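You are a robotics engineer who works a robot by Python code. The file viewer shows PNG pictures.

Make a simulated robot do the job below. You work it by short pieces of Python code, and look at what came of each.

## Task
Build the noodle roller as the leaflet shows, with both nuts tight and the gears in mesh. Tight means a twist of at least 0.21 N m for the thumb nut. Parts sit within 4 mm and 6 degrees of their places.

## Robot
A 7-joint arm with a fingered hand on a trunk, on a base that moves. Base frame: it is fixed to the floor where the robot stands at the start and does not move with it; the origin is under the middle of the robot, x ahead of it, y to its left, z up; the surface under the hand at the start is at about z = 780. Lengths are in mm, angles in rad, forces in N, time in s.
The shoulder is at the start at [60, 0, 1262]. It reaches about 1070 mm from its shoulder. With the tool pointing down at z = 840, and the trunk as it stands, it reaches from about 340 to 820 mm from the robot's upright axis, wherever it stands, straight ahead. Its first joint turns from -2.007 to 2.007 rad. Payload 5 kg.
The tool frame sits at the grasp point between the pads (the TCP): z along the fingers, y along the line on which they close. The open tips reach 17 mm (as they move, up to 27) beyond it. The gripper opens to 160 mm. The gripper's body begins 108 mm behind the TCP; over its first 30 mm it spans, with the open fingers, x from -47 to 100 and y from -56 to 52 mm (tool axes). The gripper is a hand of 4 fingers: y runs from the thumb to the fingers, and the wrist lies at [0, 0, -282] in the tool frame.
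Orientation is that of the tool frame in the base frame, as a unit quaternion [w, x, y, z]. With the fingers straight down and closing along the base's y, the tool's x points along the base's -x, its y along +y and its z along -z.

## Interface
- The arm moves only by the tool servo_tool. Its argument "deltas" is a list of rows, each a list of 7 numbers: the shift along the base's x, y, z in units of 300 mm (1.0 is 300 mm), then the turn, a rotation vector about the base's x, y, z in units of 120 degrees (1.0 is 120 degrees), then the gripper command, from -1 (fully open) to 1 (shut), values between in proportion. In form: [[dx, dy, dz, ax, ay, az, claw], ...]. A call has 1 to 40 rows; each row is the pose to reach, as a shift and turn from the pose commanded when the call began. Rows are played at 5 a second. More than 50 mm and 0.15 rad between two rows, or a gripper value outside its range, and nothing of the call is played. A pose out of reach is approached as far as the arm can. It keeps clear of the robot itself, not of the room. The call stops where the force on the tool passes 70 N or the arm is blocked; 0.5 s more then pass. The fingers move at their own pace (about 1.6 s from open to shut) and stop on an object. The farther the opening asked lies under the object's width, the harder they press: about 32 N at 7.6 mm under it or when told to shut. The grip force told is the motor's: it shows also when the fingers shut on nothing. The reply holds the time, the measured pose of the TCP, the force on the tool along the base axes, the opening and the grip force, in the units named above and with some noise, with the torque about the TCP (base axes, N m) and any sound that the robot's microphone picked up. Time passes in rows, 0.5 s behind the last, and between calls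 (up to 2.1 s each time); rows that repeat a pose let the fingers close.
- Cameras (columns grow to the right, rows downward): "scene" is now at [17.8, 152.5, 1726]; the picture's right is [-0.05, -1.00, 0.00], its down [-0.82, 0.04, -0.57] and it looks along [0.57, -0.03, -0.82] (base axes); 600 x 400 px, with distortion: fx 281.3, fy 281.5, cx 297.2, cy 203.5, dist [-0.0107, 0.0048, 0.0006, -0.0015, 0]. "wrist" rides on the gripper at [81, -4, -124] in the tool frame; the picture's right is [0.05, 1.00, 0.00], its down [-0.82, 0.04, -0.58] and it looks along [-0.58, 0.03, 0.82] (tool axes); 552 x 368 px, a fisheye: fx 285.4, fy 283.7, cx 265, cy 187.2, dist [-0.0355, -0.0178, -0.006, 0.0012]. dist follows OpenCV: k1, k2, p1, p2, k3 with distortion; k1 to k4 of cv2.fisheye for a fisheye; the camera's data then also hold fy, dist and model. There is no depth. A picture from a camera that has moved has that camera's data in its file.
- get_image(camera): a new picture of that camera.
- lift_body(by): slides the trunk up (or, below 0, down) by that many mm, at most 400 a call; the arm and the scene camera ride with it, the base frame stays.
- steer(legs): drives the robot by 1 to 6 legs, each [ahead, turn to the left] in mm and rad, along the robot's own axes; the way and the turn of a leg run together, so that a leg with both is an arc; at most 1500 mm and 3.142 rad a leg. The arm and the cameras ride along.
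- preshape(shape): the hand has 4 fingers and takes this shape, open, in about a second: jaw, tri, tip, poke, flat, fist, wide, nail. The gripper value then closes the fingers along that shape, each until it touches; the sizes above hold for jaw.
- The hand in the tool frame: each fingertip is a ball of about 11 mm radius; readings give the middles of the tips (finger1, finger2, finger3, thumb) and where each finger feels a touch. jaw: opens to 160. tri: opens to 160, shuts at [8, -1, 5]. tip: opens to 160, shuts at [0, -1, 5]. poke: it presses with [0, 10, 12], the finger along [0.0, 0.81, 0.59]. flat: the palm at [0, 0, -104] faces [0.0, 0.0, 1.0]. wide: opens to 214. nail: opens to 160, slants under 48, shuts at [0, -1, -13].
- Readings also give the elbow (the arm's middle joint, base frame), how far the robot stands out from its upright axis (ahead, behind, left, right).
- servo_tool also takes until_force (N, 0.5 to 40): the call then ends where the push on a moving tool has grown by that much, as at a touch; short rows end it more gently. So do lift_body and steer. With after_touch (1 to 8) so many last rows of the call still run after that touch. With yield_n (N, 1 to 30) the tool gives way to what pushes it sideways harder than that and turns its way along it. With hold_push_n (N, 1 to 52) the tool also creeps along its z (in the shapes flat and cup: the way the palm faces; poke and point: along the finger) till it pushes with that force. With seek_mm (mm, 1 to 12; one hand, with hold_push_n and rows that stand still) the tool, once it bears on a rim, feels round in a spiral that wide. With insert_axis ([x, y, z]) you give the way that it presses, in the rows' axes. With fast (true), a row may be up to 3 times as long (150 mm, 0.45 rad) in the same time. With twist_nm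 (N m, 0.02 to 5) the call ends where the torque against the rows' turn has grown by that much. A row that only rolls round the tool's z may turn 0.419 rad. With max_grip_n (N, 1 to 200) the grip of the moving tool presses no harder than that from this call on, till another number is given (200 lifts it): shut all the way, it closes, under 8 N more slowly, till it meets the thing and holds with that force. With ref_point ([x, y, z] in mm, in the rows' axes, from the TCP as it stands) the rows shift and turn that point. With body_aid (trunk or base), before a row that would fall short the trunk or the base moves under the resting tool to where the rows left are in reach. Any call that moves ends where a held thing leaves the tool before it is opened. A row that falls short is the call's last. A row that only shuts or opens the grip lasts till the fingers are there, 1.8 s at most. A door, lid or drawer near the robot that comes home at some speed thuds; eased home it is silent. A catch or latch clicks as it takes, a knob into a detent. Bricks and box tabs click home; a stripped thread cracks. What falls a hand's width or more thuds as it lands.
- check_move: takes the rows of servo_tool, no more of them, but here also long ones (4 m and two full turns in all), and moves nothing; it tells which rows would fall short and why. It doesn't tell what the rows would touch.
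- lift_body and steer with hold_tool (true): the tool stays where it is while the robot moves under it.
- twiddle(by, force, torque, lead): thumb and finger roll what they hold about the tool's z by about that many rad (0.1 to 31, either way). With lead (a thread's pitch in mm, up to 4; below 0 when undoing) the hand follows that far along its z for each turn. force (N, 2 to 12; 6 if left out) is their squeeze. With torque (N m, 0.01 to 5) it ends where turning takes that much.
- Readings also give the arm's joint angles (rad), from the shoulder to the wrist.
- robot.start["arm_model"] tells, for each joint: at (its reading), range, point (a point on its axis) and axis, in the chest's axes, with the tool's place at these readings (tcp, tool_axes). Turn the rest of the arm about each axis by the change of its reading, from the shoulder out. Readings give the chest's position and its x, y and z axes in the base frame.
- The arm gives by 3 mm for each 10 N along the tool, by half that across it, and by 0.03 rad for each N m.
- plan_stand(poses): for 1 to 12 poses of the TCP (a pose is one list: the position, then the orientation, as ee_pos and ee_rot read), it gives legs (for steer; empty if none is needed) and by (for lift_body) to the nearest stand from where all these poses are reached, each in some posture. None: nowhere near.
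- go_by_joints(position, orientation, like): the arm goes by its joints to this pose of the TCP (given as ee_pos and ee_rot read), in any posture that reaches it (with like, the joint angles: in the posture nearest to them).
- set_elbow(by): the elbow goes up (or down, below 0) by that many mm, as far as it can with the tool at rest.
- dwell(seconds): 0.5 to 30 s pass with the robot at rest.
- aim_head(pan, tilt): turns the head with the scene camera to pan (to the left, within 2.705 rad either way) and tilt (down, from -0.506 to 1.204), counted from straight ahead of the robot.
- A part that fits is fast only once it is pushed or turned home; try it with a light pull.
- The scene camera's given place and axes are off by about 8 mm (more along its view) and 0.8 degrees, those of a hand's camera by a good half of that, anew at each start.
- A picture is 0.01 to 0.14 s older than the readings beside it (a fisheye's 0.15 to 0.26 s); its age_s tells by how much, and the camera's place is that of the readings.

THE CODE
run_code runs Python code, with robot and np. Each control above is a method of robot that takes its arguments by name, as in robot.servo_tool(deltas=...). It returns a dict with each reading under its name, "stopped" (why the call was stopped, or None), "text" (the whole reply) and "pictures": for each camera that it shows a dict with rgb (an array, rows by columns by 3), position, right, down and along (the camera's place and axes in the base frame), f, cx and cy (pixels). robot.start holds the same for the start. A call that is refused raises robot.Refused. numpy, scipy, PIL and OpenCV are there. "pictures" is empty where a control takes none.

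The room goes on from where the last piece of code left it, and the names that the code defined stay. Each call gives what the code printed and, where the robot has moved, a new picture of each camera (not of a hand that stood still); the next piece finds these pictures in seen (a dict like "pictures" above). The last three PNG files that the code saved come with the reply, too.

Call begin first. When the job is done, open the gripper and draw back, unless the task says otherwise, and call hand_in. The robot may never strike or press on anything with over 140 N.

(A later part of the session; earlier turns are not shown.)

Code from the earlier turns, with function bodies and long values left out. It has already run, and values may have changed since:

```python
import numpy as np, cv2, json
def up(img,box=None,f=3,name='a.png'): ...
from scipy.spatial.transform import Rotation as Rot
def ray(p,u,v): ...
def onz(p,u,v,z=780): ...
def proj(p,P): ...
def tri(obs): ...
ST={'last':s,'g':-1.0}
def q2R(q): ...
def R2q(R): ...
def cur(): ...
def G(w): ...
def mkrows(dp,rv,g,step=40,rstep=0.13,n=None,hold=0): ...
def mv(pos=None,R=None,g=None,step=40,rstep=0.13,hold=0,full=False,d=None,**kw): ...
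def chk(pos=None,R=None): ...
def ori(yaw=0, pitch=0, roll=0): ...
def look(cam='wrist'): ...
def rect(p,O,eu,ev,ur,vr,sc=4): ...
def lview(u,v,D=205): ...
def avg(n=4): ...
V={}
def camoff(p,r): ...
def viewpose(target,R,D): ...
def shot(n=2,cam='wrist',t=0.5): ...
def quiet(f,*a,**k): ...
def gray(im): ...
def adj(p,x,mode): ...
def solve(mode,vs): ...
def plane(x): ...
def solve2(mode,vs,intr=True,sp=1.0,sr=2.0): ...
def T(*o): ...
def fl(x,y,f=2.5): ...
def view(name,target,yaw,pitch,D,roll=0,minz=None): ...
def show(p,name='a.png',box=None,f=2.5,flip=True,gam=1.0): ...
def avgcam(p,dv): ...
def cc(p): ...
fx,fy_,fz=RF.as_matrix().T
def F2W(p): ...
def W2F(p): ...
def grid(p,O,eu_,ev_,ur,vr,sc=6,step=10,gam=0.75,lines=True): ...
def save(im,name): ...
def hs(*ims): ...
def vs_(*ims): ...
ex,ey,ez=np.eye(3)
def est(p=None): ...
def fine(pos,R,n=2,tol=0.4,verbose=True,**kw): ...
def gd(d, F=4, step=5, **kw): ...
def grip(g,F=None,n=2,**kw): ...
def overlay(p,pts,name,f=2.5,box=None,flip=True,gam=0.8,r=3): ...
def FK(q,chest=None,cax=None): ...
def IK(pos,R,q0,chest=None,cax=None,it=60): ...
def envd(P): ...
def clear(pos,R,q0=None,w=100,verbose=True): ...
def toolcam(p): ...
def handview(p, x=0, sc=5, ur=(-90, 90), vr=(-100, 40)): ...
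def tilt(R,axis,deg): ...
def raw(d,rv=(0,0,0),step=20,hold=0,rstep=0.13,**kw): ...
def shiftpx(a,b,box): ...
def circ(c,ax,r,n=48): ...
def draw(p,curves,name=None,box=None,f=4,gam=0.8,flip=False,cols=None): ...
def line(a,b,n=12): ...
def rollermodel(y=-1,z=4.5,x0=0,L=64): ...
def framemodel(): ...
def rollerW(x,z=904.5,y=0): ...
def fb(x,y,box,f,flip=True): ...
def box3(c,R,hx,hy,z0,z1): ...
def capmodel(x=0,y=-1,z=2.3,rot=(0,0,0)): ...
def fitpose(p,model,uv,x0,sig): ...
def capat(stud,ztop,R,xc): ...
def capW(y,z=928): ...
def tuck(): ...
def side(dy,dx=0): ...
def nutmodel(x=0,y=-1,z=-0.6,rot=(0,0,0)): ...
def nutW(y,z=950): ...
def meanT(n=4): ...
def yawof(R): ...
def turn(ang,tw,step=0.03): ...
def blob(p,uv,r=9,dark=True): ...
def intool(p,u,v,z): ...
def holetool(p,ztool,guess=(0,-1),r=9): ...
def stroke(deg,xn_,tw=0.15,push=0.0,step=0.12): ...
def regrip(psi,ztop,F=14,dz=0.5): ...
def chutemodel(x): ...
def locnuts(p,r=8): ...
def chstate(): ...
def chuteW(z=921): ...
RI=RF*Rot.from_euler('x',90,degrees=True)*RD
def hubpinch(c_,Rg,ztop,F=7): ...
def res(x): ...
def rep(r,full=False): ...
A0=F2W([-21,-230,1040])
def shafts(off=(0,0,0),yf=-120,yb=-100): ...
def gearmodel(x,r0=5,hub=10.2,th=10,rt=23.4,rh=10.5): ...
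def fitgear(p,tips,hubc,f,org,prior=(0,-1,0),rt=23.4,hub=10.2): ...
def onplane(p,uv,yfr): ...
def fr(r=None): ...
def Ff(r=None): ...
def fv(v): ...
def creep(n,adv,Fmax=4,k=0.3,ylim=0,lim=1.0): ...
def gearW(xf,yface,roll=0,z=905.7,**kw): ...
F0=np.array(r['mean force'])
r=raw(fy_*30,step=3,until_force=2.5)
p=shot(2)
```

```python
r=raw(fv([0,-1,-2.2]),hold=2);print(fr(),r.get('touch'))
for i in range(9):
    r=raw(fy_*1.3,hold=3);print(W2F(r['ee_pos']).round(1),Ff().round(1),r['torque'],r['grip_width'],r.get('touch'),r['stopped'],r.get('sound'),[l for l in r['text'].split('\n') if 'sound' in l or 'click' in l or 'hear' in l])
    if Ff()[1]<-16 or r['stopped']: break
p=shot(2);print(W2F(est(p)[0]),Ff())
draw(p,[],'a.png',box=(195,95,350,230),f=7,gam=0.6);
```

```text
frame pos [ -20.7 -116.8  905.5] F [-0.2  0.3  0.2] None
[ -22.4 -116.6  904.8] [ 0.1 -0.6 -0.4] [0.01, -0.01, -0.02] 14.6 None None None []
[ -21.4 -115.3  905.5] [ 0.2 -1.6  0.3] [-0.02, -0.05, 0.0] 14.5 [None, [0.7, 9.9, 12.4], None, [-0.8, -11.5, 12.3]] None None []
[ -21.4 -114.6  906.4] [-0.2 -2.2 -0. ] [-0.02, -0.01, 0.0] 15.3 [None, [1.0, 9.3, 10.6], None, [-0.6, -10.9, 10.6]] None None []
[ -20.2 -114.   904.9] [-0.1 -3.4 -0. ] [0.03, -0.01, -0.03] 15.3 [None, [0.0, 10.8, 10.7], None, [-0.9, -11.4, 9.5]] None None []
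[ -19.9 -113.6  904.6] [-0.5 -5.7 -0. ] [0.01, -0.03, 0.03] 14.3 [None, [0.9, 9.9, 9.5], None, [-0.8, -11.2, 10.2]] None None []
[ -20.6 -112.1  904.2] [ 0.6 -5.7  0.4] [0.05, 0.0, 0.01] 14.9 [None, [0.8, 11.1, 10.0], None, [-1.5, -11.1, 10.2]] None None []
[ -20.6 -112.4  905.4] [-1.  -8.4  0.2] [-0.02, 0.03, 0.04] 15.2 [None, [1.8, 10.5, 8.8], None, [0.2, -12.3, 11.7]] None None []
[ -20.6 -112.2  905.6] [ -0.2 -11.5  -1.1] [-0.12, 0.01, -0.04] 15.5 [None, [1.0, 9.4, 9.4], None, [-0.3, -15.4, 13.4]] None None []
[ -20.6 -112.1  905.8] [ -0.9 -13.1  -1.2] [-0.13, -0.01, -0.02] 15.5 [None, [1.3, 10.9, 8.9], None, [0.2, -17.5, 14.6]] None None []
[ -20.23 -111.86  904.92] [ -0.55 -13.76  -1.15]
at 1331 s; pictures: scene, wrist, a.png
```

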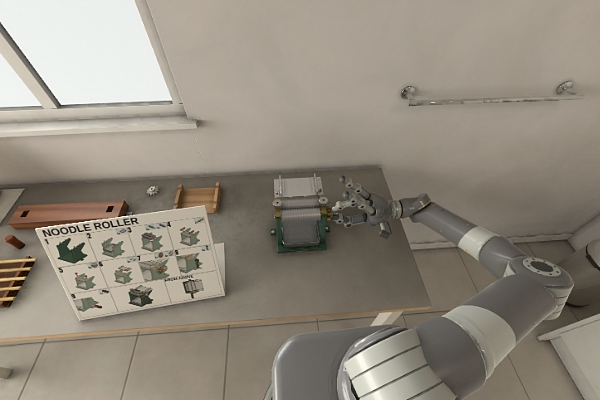

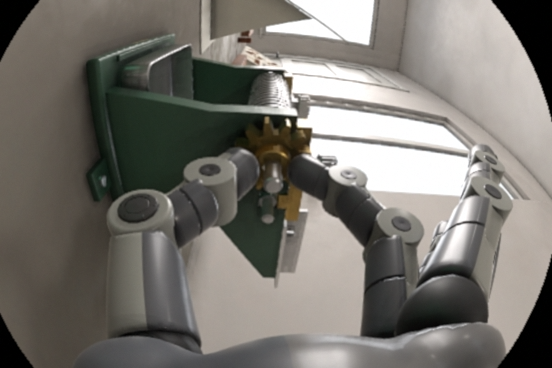

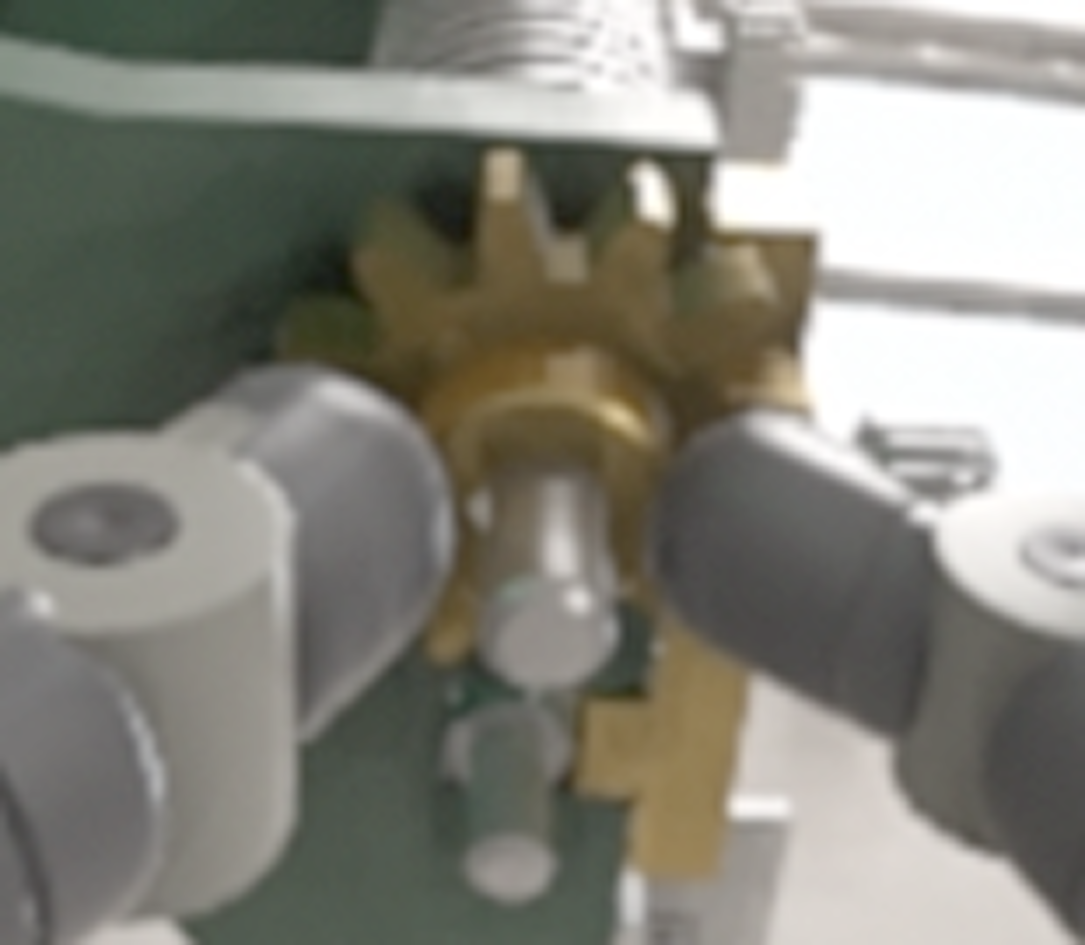

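```python
for i in range(4):
    r=raw(fy_*1.3,hold=3);print(W2F(r['ee_pos']).round(1),Ff().round(1),r['torque'],r['grip_width'],r.get('touch'),r['stopped'],[l for l in r['text'].split('\n') if 'sound' in l or 'click' in l or 'hear' in l])
    if Ff()[1]<-21 or r['stopped']: break
r=raw(-fy_*45,step=8,hold=1);print(fr())
r=grip(G(70),n=3)
p=shot(3);V['g4']=p;print(W2F(est(p)[0]))
draw(p,gearW(-20.7,-92.3,z=905.0)+shafts((0,0,0.7)),'a.png',box=(195,65,350,200),f=7,gam=0.6);
```

```text
[ -20.7 -112.   905.9] [  1.1 -15.3  -1.1] [-0.18, -0.01, -0.02] 15.4 [None, [1.5, 11.0, 10.5], None, [1.4, -17.7, 14.1]] None []
[ -21.  -111.1  905.8] [  1.3 -17.2  -0.9] [-0.23, -0.01, -0.03] 15.6 [None, [1.5, 12.2, 10.2], None, [1.5, -18.0, 14.0]] None []
[ -20.8 -111.1  905.8] [ -2.3 -19.   -1.1] [-0.22, 0.01, 0.07] 15.4 [None, [0.1, 11.6, 12.3], None, [0.6, -18.2, 13.9]] None []
[ -20.8 -111.1  905.9] [ -2.9 -21.2  -0.7] [-0.18, 0.01, 0.08] 14.9 [None, [0.6, 11.8, 12.7], None, [0.8, -17.9, 15.2]] None []
frame pos [ -21.6 -145.9  907.1] F [ 0.7  0.1 -0.2]
t 1337.3 pos [713.5, -359.3, 907.1] F [-0.3, 0.3, 0.8] T [-0.01, -0.03, 0.0] w 69.1 gf 0.1 STOP: None
   extra {'mean force': [-0.03, -0.13, -0.12]}
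   tips [[29.1, 124.2, -15.1], [-0.6, 44.7, 5.6], [-30.3, 123.9, -14.9], [0.3, -46.3, 3.5]] {}
[ -21.36 -145.85  906.07]
at 1338 s; pictures: scene, wrist, a.png
```

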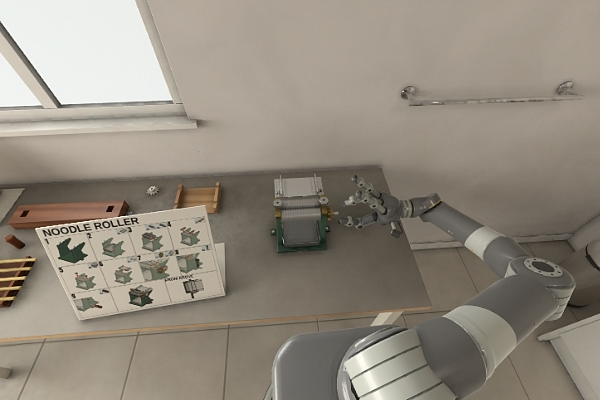

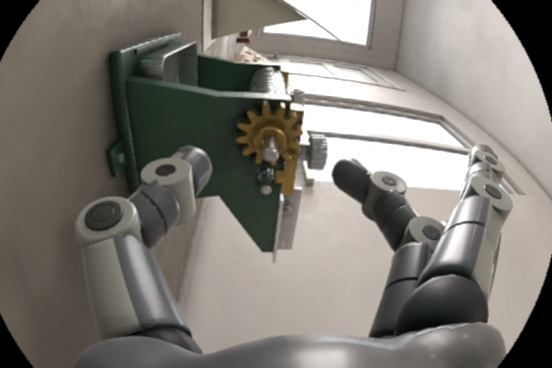

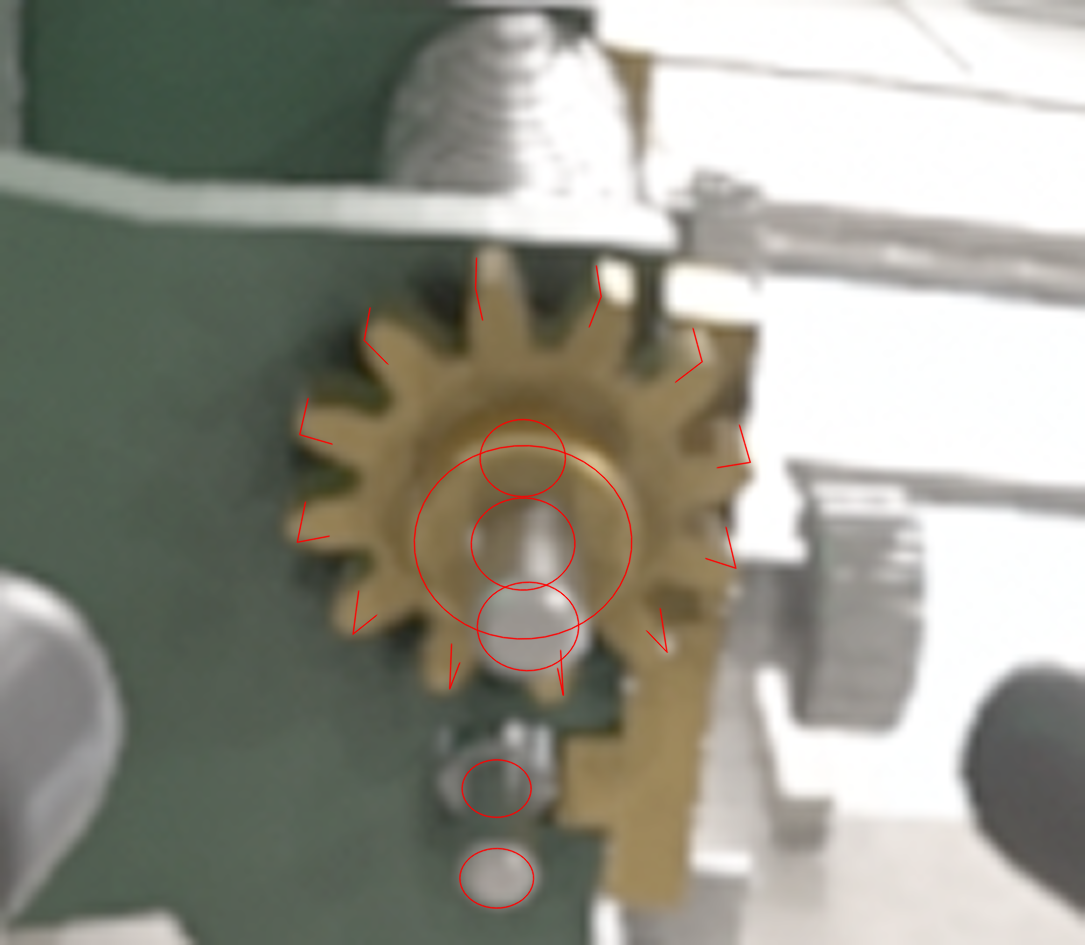

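```python
def retreat():
    r=mv(F2W([-21,-200,906]),RI,step=25)
    r=mv(A0,RI,step=30)
    p1=np.array([602,-313,1092.]);R1=ori(0);Rh=Rot.from_rotvec((RI*R1.inv()).as_rotvec()*0.5)*R1
    r=mv((p1+A0)/2,Rh,step=25,rstep=0.1);print(r['joint angles'],r['elbow'])
    r=mv(p1,R1,step=25,rstep=0.1);print(r['joint angles'],r['elbow'])
    r=rep(robot.set_elbow(by=200));print(r['joint angles'],r['elbow'])
    r=rep(robot.lift_body(by=1262-r['chest position'][2]));print(r['joint angles'],r['chest position'],r['stands out'])
retreat()
```

```text
t 1338.8 pos [713.9, -415.4, 905.6] F [0.6, -0.3, 0.2] T [0.01, -0.01, 0.03] w 69.2 gf 0.1 STOP: None
t 1340.3 pos [711.6, -442.4, 1037.7] F [0.0, -0.5, -0.6] T [0.02, -0.02, -0.03] w 69.3 gf 0.1 STOP: None
t 1342.4 pos [658.2, -379.4, 1067.2] F [-0.2, -0.4, 0.4] T [0.06, 0.03, 0.01] w 69.3 gf 0.1 STOP: None
[1.51, 0.918, 1.321, 1.873, -0.52, 1.405, -2.135] [283.7, -611.0, 1387.9]
t 1344.8 pos [602.3, -309.8, 1092.8] F [0.0, -0.5, 0.1] T [-0.01, 0.02, 0.0] w 69.3 gf 0.0 STOP: None
[1.707, 0.215, 1.789, 2.164, -0.581, 1.22, -1.682] [252.2, -377.6, 1538.4]
t 1345.6 pos [602.3, -310.0, 1092.7] F [-0.1, 0.3, 1.0] T [0.0, 0.02, -0.01] w 69.3 gf 0.1 STOP: None
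   extra {'out of reach, approached as far as the arm can': 'row 1'}
[1.862, 0.117, 1.887, 2.166, -0.459, 1.194, -1.789] [250.9, -344.9, 1551.0]
t 1347.4 pos [602.5, -311.5, 1193.2] F [-0.2, -0.2, 0.5] T [0.02, -0.02, -0.02] w 69.3 gf 0.1 STOP: None
[1.857, 0.117, 1.883, 2.168, -0.461, 1.194, -1.787] [164.0, -300.9, 1263.5] [494.0, 302.0, 345.0, 345.0]
at 1347 s; pictures: scene, wrist
```

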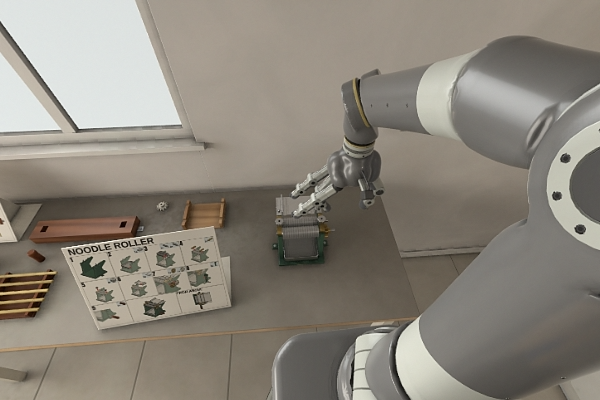

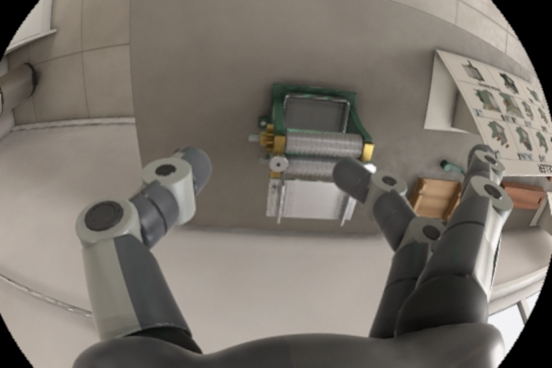

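```python
p0,R0=cur()
r=rep(robot.go_by_joints(position=list(map(float,p0)),orientation=list(map(float,R2q(R0))),like=[0.1,-0.04,0.1,2.17,-0.3,1.19,-2.0]));print(r['joint angles'])
r=grip(G(110),n=2)
p=view('bg1',F2W([-21,-90,915]),-0.85,0,230)
im=grid(p,F2W([0,0,925]),-fy_,fx,(50,135),(-60,50),sc=9,step=5,lines=False);save(im,'a.png')
```

```text
t 1353.0 pos [602.3, -311.6, 1194.2] F [-0.2, 0.4, -0.8] T [0.01, -0.03, 0.03] w 69.3 gf 0.0 STOP: None
[0.236, -0.033, 0.195, 2.164, -0.319, 1.192, -1.932]
t 1354.3 pos [602.5, -311.6, 1194.2] F [-0.2, 0.9, 0.3] T [0.0, 0.02, 0.01] w 108.3 gf 0.0 STOP: None
   extra {'mean force': [-0.07, -0.11, 0.12]}
   tips [[29.1, 124.2, -15.1], [0.3, 65.6, 6.5], [-30.3, 123.9, -14.9], [0.2, -66.3, 4.7]] {}
bg1 [663.7, -304.2, 979.2] [0.154, 0.494, 0.159, 2.152, -0.307, 0.585, -1.574]
at 1357 s; pictures: scene, wrist, a.png
```

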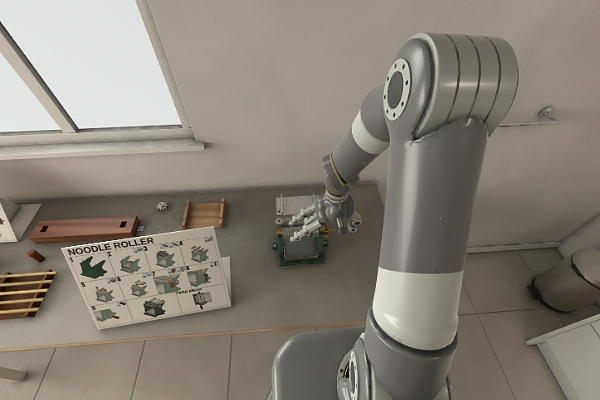

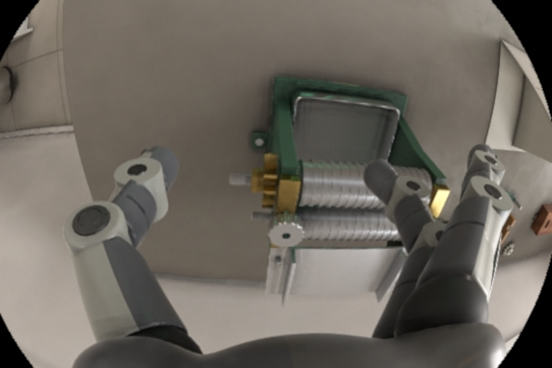

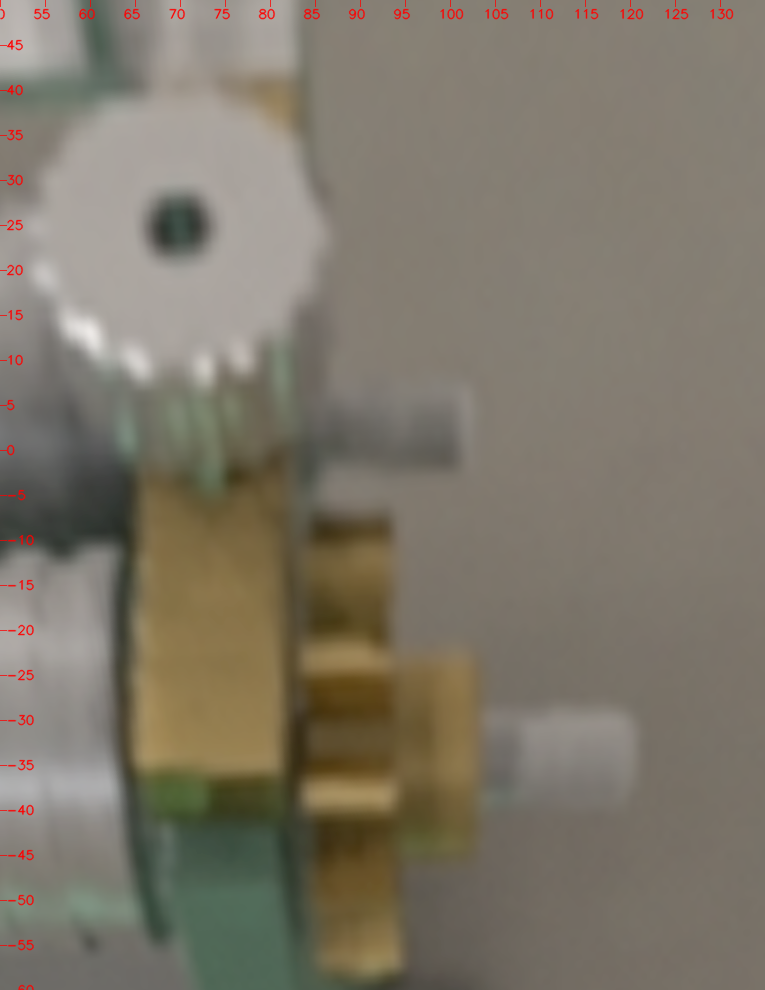

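```python
r=mv([605,-310,1195],ori(0),step=35)
x,y,h=ST['last']['robot x, y, heading']
r=side(230-y,190-x)
quiet(lambda:rep(robot.aim_head(pan=0.15,tilt=0.9)))
print(ST['last']['ee_pos'],ST['last']['joint angles'])
```

```text
t 1358.5 pos [605.6, -311.8, 1193.6] F [-0.1, 0.0, -0.2] T [-0.01, 0.05, -0.03] w 108.4 gf 0.0 STOP: None
t 1368.6 pos [656.0, 177.4, 1194.8] F [-1.6, 0.0, 0.1] T [-0.03, -0.01, 0.01] w 108.4 gf 0.2 STOP: None
[217.0, 215.3, -0.05]
[656.0, 177.5, 1194.8] [0.25, -0.03, 0.209, 2.157, -0.319, 1.19, -1.922]
at 1370 s; pictures: scene, wrist
```

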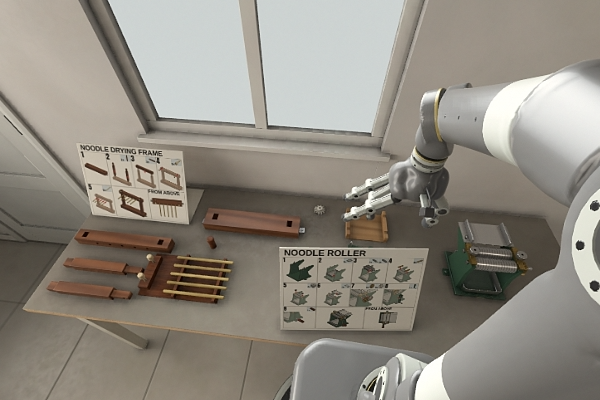

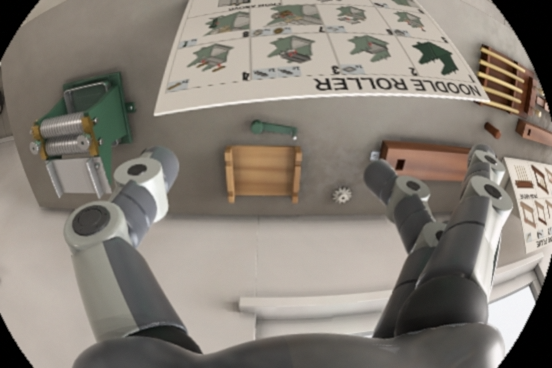

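```python
r=mv([850,280,1130],ori(0),step=35)
for pit in(0,8,-8,12,-12):
    R=ori(0,pit);print(pit,R.apply(ez).round(2),end=' ');clear([975.5,355.3,787],R,w=60)
p=view('wg1',[975,355,795],0,0,250);clear(p['r']['ee_pos'],ori(0))
save(grid(p,[0,0,790],-ey,ex,(-400,-310),(930,1020),sc=9,step=5,lines=False),'a.png')
save(grid(p,[0,0,815],-ey,ex,(-290,-190),(830,990),sc=6,step=10,lines=False),'b.png')
```

```text
t 1371.6 pos [850.7, 281.4, 1130.8] F [-0.2, -0.3, 0.7] T [0.0, 0.04, 0.01] w 108.4 gf 0.0 STOP: None
0 [ 0.  0. -1.] IK err 0.1 [-0.16  1.4   0.21  0.87 -0.54  1.03 -1.53] {'leaf': (144, 'fore0.2'), 'wall': (8, 'palm'), 'sill': (-20, 'wrist'), 'table': (-2, 'f1')}
8 [ 0.14  0.   -0.99] IK err 0.0 [-0.17  1.3   0.17  1.11 -0.52  0.72 -1.34] {'leaf': (147, 'fore0.5'), 'wall': (26, 'f3'), 'sill': (19, 'wrist'), 'table': (-6, 'f1')}
-8 [-0.14  0.   -0.99] IK err 0.3 [-0.2   1.6   0.19  0.46 -0.6   1.46 -1.76] {'leaf': (98, 'fore0.2'), 'wall': (-30, 'wrist'), 'sill': (-56, 'wrist'), 'table': (-6, 'f3')}
12 [ 0.21  0.   -0.98] IK err 0.0 [-0.19  1.26  0.14  1.21 -0.51  0.57 -1.24] {'leaf': (144, 'fore0.5'), 'wall': (27, 'f3'), 'sill': (38, 'wrist'), 'table': (-8, 'f1')}
-12 [-0.21  0.   -0.98] IK err 9.8 [-0.22  1.72  0.17  0.2  -0.65  1.68 -1.88] {'leaf': (57, 'fore0.0'), 'wall': (-49, 'wrist'), 'sill': (-59, 'wrist'), 'table': (-8, 'f3')}
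wg1 [913.6, 353.3, 874.7] [-0.129, 1.072, 0.218, 1.337, -0.506, 0.883, -1.422]
IK err 0.0 [-0.14  1.07  0.21  1.33 -0.51  0.89 -1.42] {'leaf': (165, 'cam'), 'wall': (69, 'palm'), 'sill': (39, 'palm'), 'table': (86, 'th')}
at 1374 s; pictures: scene, wrist, a.png, b.png
```

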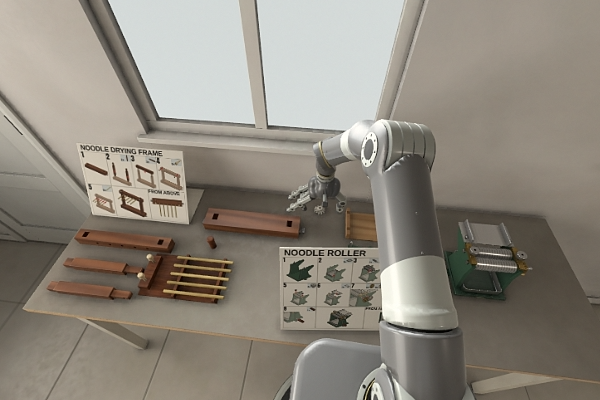

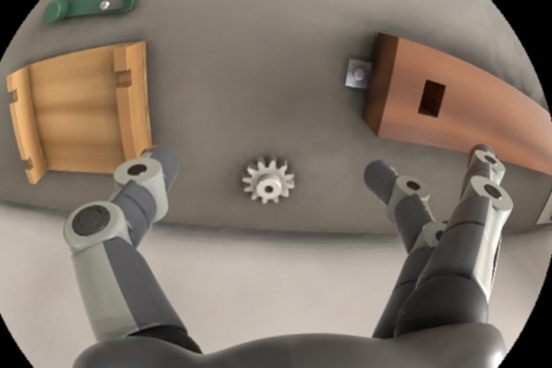

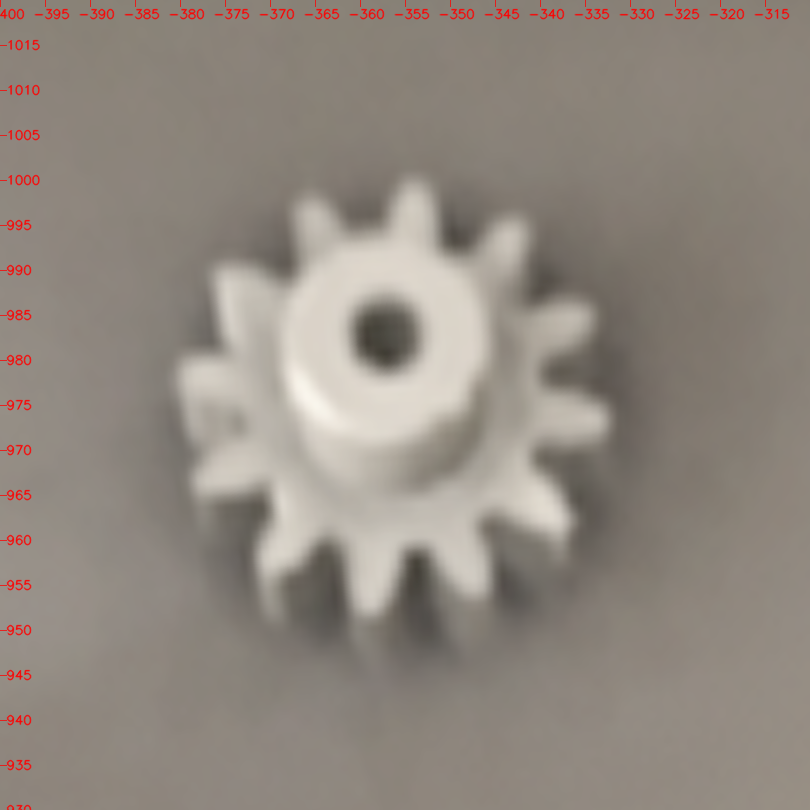

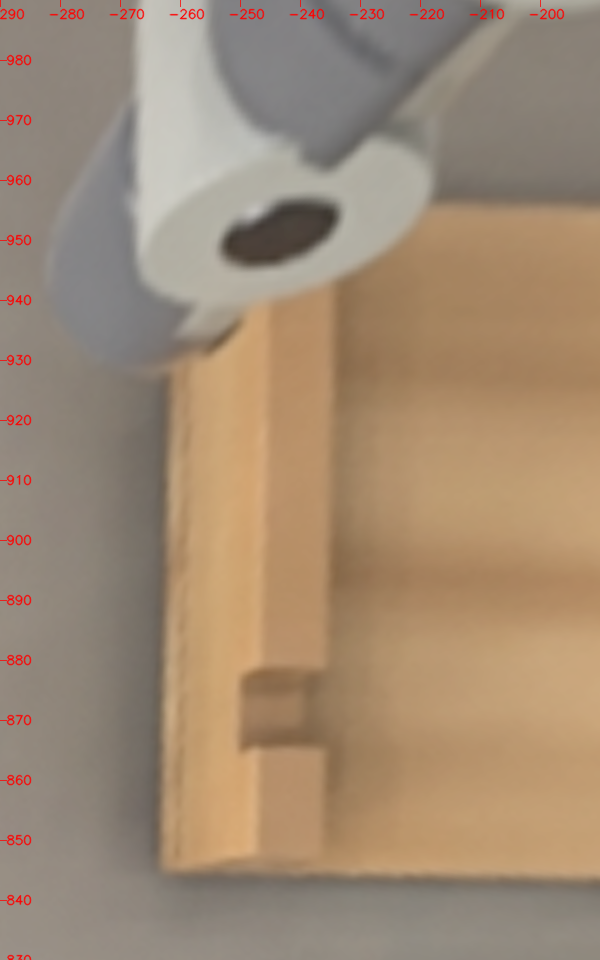

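```python
r=rep(robot.preshape(shape='nail'));ST['g']=-1
quiet(grip,G(34),n=3)
Rg=ori(0,8)
r=mv([965,356.5,845],Rg,step=20)
clear(r['ee_pos'],Rg,w=60)
h,Rt_=hubpinch([975.3,356.5],Rg,799.5)
p=shot(2);print(est(p)[0],p['r']['mean force'],p['r']['fingertips'],p['r'].get('touch'))
draw(p,[],'a.png',box=(205,130,340,250),f=7);
```

```text
t 1374.8 pos [913.7, 353.3, 874.7] F [-0.1, -0.1, 0.1] T [-0.04, 0.02, 0.01] w 159.3 gf 0.2 STOP: None
t 1379.2 pos [965.0, 356.3, 846.2] F [-0.6, -0.2, -0.1] T [0.0, -0.03, 0.02] w 34.0 gf 0.1 STOP: None
IK err 0.1 [-0.16  1.16  0.18  1.24 -0.52  0.74 -1.34] {'leaf': (185, 'fore0.5'), 'wall': (37, 'f3'), 'sill': (16, 'palm'), 'table': (53, 'f1')}
at [975.47 358.65 800.  ] err [-1.45  0.14 -1.99] roterr(mrad) [-3.28  4.64  5.57] F [-0.16, 0.07, -0.01]
t 1385.0 pos [975.4, 360.4, 789.3] F [0.7, 0.2, 0.8] T [-0.04, -0.04, 0.03] w 34.1 gf 0.0 STOP: stopped in row 8: the force on the tool changed by as much as was asked; the commanded pose now lies on the row's line, as far along as the tool got
   extra {'touch': [None, None, None, [5.1, -22.4, -1.9]], 'stopped in row 8': "the force on the tool changed by as much as was asked; the commanded pose now lies on the row's line, as far along as the tool got"}
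[975.87 360.18 789.89] [ -0.18  -3.04 -11.5 ]
t 1387.2 pos [975.6, 358.9, 789.5] F [0.2, 0.3, 2.2] T [-0.05, 0.0, 0.0] w 34.0 gf 0.1 STOP: stopped in row 3: the force on the tool changed by as much as was asked; the commanded pose now lies on the row's line, as far along as the tool got
   extra {'touch': [None, None, None, [4.3, -21.6, -0.9]], 'stopped in row 3': "the force on the tool changed by as much as was asked; the commanded pose now lies on the row's line, as far along as the tool got"}
[975.76 358.78 789.3 ] [ -0.68  -2.97 -11.5 ]
[975.77 358.78 789.3 ] [0.3, 0.85, 1.83] [[29.9, 123.6, -15.1], [0.2, 26.9, -12.3], [-30.3, 125.0, -15.4], [0.3, -30.1, -14.3]] [None, None, None, [4.1, -21.8, -1.2]]
at 1388 s; pictures: scene, wrist, a.png
```

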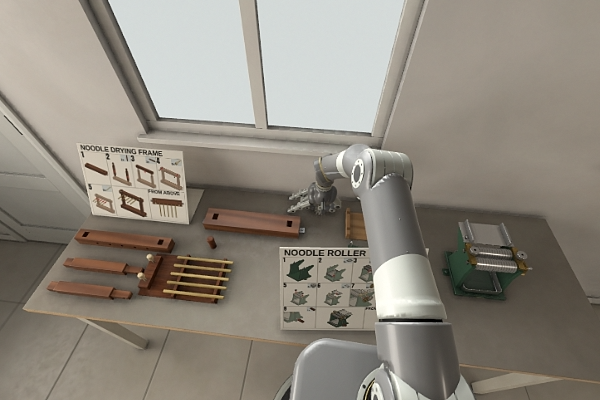

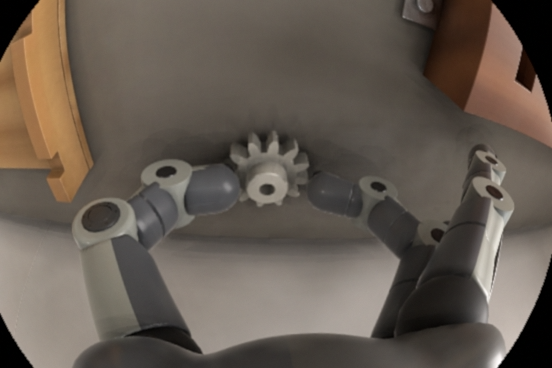

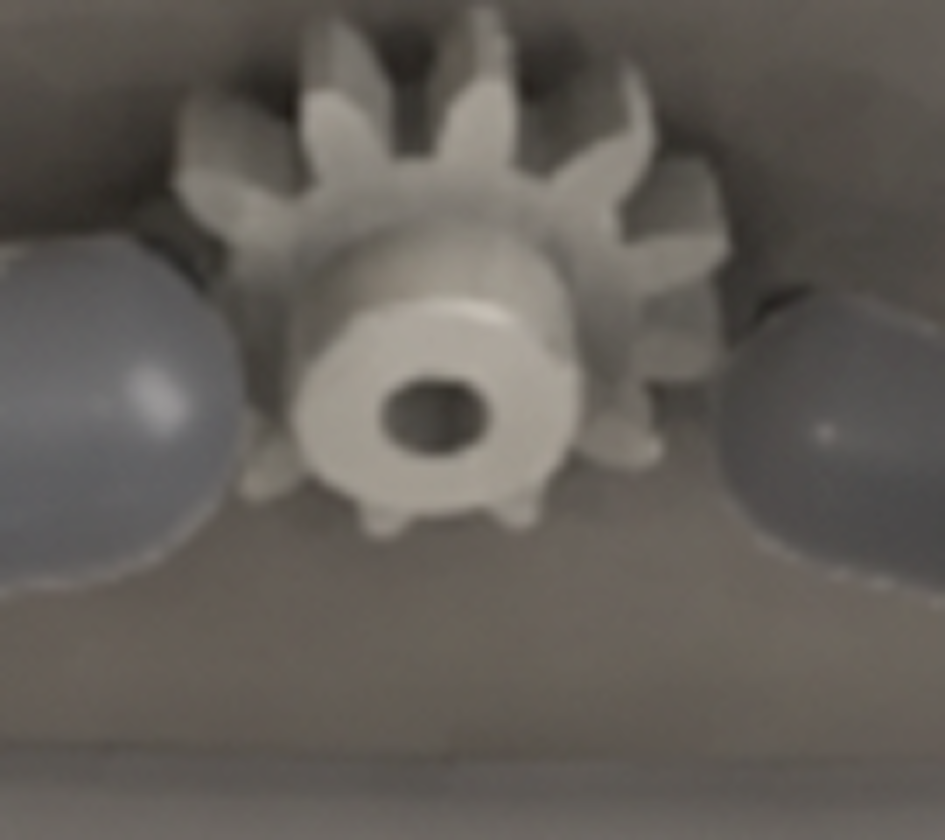

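```python
raw([0.3,-2.2,1],hold=1);gd([0,0,-3],2,step=1)
ST['g']=1
r=rep(robot.servo_tool(deltas=[[0,0,0,0,0,0,1]]*9,max_grip_n=7,hold_push_n=3));print(r['fingertips'])
P0,R0=cur()
r=raw([0,0,12],step=6);p=look();h1=holetool(p,-11.5,(0,-1.5),r=9);print(r['grip_width'],r['gripper_force'],r['ft_force'],h1,r.get('touch'))
pa=p
if 14<r['grip_width']<25 and abs(h1[0])<2.5:
    r=raw([-8,0,36],step=9);pb=look();h2=holetool(pb,-11.5,(0,-1.5),r=9);print(r['ee_pos'],r['grip_width'],h2)
    if abs(h2[0]-h1[0])<2:
        Rz=Rot.from_euler('z',-9,degrees=True);Rp=Rz*R0
        off=Rz.apply(R0.apply([h2[0],h2[1],-11.5]))
        tgt=np.array([910,240.2,0])-off;tgt[2]=r['ee_pos'][2]
        r=mv([r['ee_pos'][0]-10,285,r['ee_pos'][2]],Rp,step=25)
        r=mv(tgt,Rp,step=20)
        pc_=look();print(holetool(pc_,-11.5,(0,-1.5),r=9))
        r=gd([0,0,-20],1.5,step=3)
        P,Rn=cur();pd=look();h3=holetool(pd,-11.5,(0,-1.5),r=9);print('hub top at',P+Rn.apply(h3),h3)
```

```text
t 1389.8 pos [975.3, 357.0, 790.4] F [0.1, 0.3, -0.6] T [0.02, 0.04, -0.03] w 34.1 gf 0.1 STOP: stopped in row 3: the force on the tool changed by as much as was asked; the commanded pose now lies on the row's line, as far along as the tool got
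   extra {'touch': [None, None, None, [3.7, -21.7, -1.2]], 'stopped in row 3': "the force on the tool changed by as much as was asked; the commanded pose now lies on the row's line, as far along as the tool got"}
t 1393.3 pos [975.6, 357.8, 789.1] F [0.1, 1.0, 2.7] T [0.25, 0.05, 0.0] w 16.4 gf 6.7 STOP: None
   extra {'mean force': [-0.26, 0.7, 3.46], 'touch': [[32.3, 99.2, 12.1], [0.3, 9.7, -10.0], None, [-1.2, -12.1, -11.2]]}
[[29.5, 99.3, 2.0], [-0.2, 17.1, -12.2], [-30.1, 94.3, 4.2], [0.3, -22.3, -14.2]]
16.0 6.9 [0.1, 0.4, -0.7] [ -0.16  -1.63 -11.5 ] [None, [-0.3, 9.0, -9.8], None, [-1.2, -13.7, -9.3]]
[966.8, 359.0, 836.4] 15.4 [  0.08  -1.9  -11.5 ]
t 1396.6 pos [957.0, 283.3, 834.6] F [0.1, -0.4, -0.7] T [0.0, 0.0, -0.01] w 15.4 gf 7.4 STOP: None
   extra {'touch': [None, [-0.2, 9.2, -9.4], None, [0.2, -12.9, -10.3]]}
t 1397.7 pos [912.3, 243.1, 837.3] F [-0.8, 0.4, 0.0] T [0.03, 0.05, -0.03] w 15.4 gf 7.2 STOP: None
   extra {'touch': [None, [0.5, 8.6, -9.1], None, [-0.3, -13.1, -10.4]]}
[  0.11  -1.83 -11.5 ]
t 1399.4 pos [912.5, 243.3, 826.1] F [0.1, -0.4, 0.4] T [0.02, -0.02, -0.03] w 15.5 gf 6.7 STOP: stopped in row 6: the force on the tool changed by as much as was asked; the commanded pose now lies on the row's line, as far along as the tool got
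   extra {'touch': [None, [0.3, 8.9, -8.8], None, [-1.1, -12.9, -9.7]], 'stopped in row 6': "the force on the tool changed by as much as was asked; the commanded pose now lies on the row's line, as far along as the tool got"}
hub top at [910.74 241.18 837.4 ] [ -0.04  -1.72 -11.5 ]
at 1399 s; pictures: scene, wrist
```

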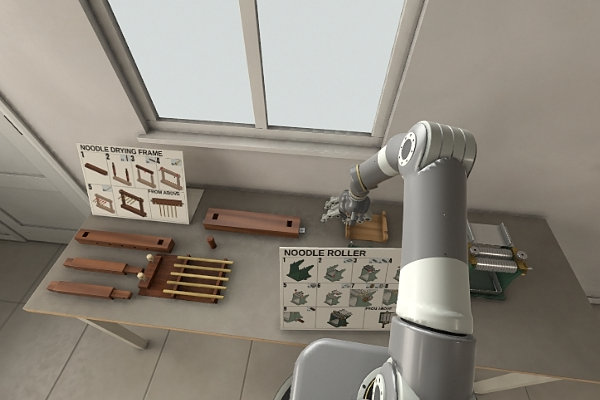

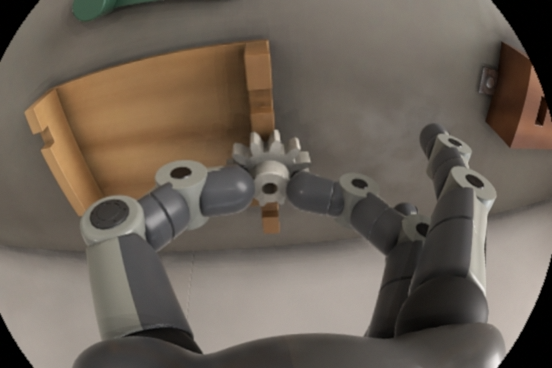

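```python
r=gd([0,0,-4],2.5,step=1)
p=shot(1);P,Rn=est(p);h3=holetool(p,-11.5,(0,-1.5),r=9);print('hub top at',P+Rn.apply(h3),h3,p['r']['mean force'])
save(grid(p,[0,0,815.5],-ey,ex,(-280,-200),(830,990),sc=6,step=10,lines=True),'b.png')
```

```text
t 1400.7 pos [912.9, 243.4, 825.2] F [0.5, 0.2, 1.1] T [-0.01, 0.01, -0.03] w 15.5 gf 7.0 STOP: stopped in row 4: the force on the tool changed by as much as was asked; the commanded pose now lies on the row's line, as far along as the tool got
   extra {'touch': [None, [0.2, 8.8, -8.6], None, [-1.2, -13.1, -10.8]], 'stopped in row 4': "the force on the tool changed by as much as was asked; the commanded pose now lies on the row's line, as far along as the tool got"}
hub top at [911.26 240.83 836.33] [ -0.12  -1.56 -11.5 ] [-0.02, -0.22, 1.29]
at 1401 s; pictures: scene, wrist, b.png
```

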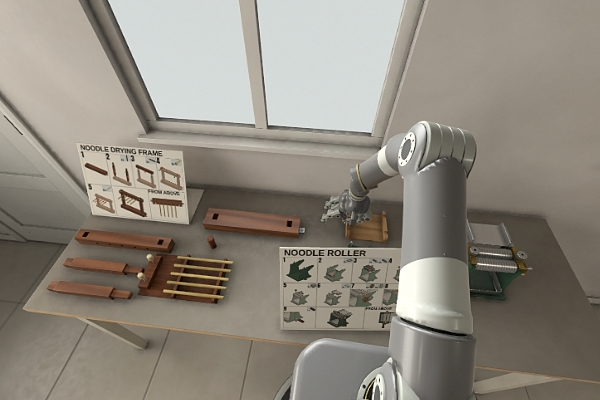

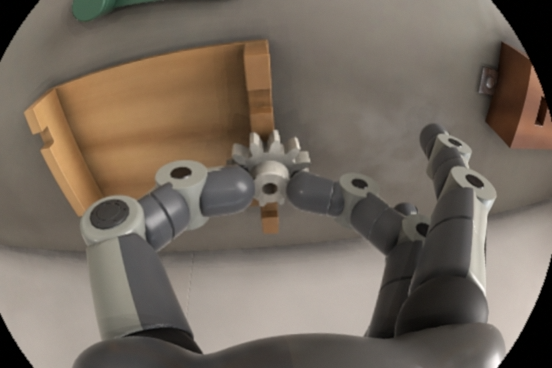

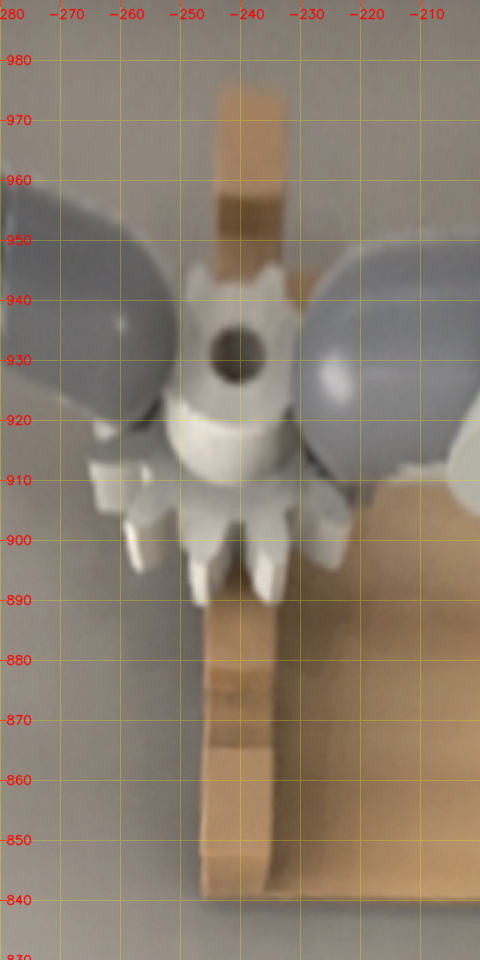

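```python
raw([0,-0.5,0.3],hold=0)
r=grip(G(30),n=3)
r=mv(d=[-5,0,40],step=8)
r=mv([890,240,890],ori(0),step=20)
r=rep(robot.preshape(shape='tip'));ST['g']=-1
quiet(grip,G(62),n=3)
p=view('wg2',[911,240.5,830],0,0,190)
save(grid(p,[0,0,825.8],-ey,ex,(-280,-200),(870,950),sc=10,step=5,lines=False),'a.png')
```

```text
t 1403.2 pos [912.4, 243.7, 826.4] F [0.7, 0.0, 0.3] T [-0.02, 0.03, -0.01] w 30.2 gf 0.2 STOP: None
   extra {'mean force': [-0.08, -0.06, 0.59]}
   tips [[30.1, 124.4, -15.3], [0.2, 24.7, -11.5], [-29.6, 121.7, -11.0], [-0.5, -28.0, -13.7]] {}
t 1404.9 pos [907.2, 243.5, 865.0] F [-0.1, 0.4, -0.2] T [-0.02, 0.01, 0.02] w 29.8 gf 0.1 STOP: None
t 1405.8 pos [890.9, 238.2, 890.8] F [-0.3, -0.9, 0.1] T [0.02, 0.05, 0.0] w 29.8 gf 0.0 STOP: None
t 1406.7 pos [890.9, 238.3, 890.7] F [-0.4, 0.5, 0.1] T [0.0, -0.02, -0.02] w 159.3 gf 0.2 STOP: None
wg2 [885.5, 241.2, 861.7] [0.058, 1.016, 0.23, 1.513, -0.536, 0.757, -1.485]
at 1411 s; pictures: scene, wrist, a.png
```

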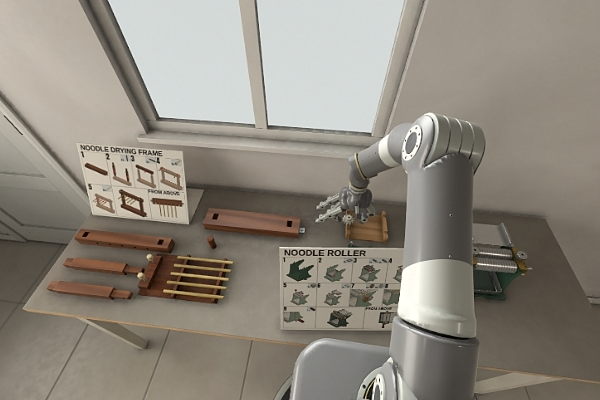

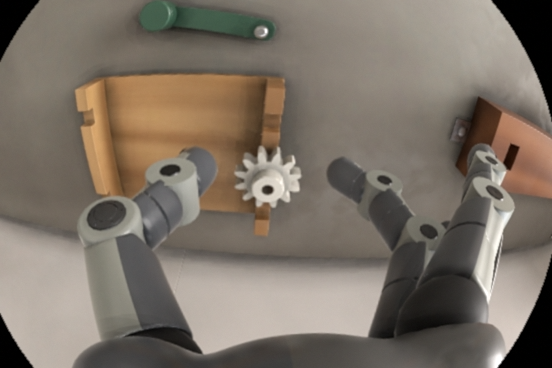

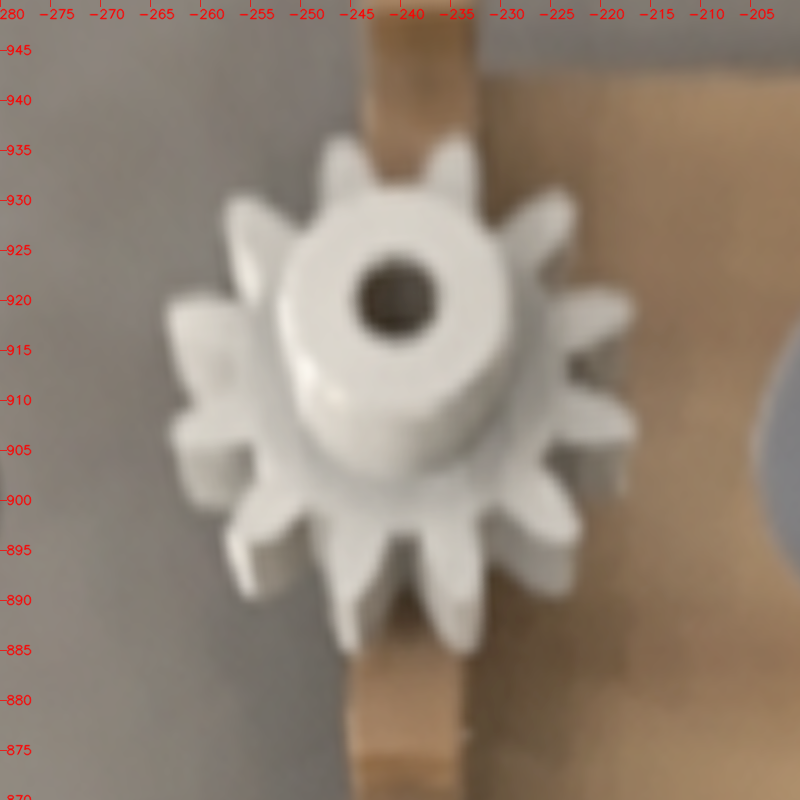

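```python
r=mv([912.5,240.6,850],ori(0),step=15)
P,Rn=fine([912.5,240.6,840],ori(0),n=2)
r=gd([0,0,825.8-P[2]],2.5,step=3)
P,Rn=fine([912.5,240.6,825.8],ori(0),n=1)
p=shot(3);q=toolcam(p);print(est(p)[0],holetool(p,-10.2,(0,-1),r=9),p['r']['fingertips'])
draw(q,gearmodel([0,-1,0,0,0,0],r0=4.2),'a.png',box=(190,120,355,230),f=7);
```

```text
t 1411.3 pos [910.4, 238.5, 850.0] F [0.5, 0.7, -0.1] T [-0.01, -0.02, 0.0] w 62.7 gf 0.0 STOP: None
at [912.85 240.11 840.86] err [ 0.35 -0.49  0.86] roterr(mrad) [-2.26 -0.62 -0.19] F [-0.32, 0.33, -0.08]
t 1415.5 pos [914.6, 239.9, 826.9] F [0.4, -0.5, -0.3] T [-0.03, -0.01, 0.0] w 62.7 gf 0.0 STOP: None
at [910.53 239.86 824.6 ] err [-1.97 -0.74 -1.2 ] roterr(mrad) [-2.84 -0.46 -0.55] F [-0.23, 0.04, -0.09]
[910.53 239.86 824.6 ] [ -1.26   0.09 -10.2 ] [[30.1, 124.4, -15.3], [0.3, 41.3, 6.4], [-29.6, 125.1, -15.1], [0.0, -43.5, 3.8]]
at 1418 s; pictures: scene, wrist, a.png
```

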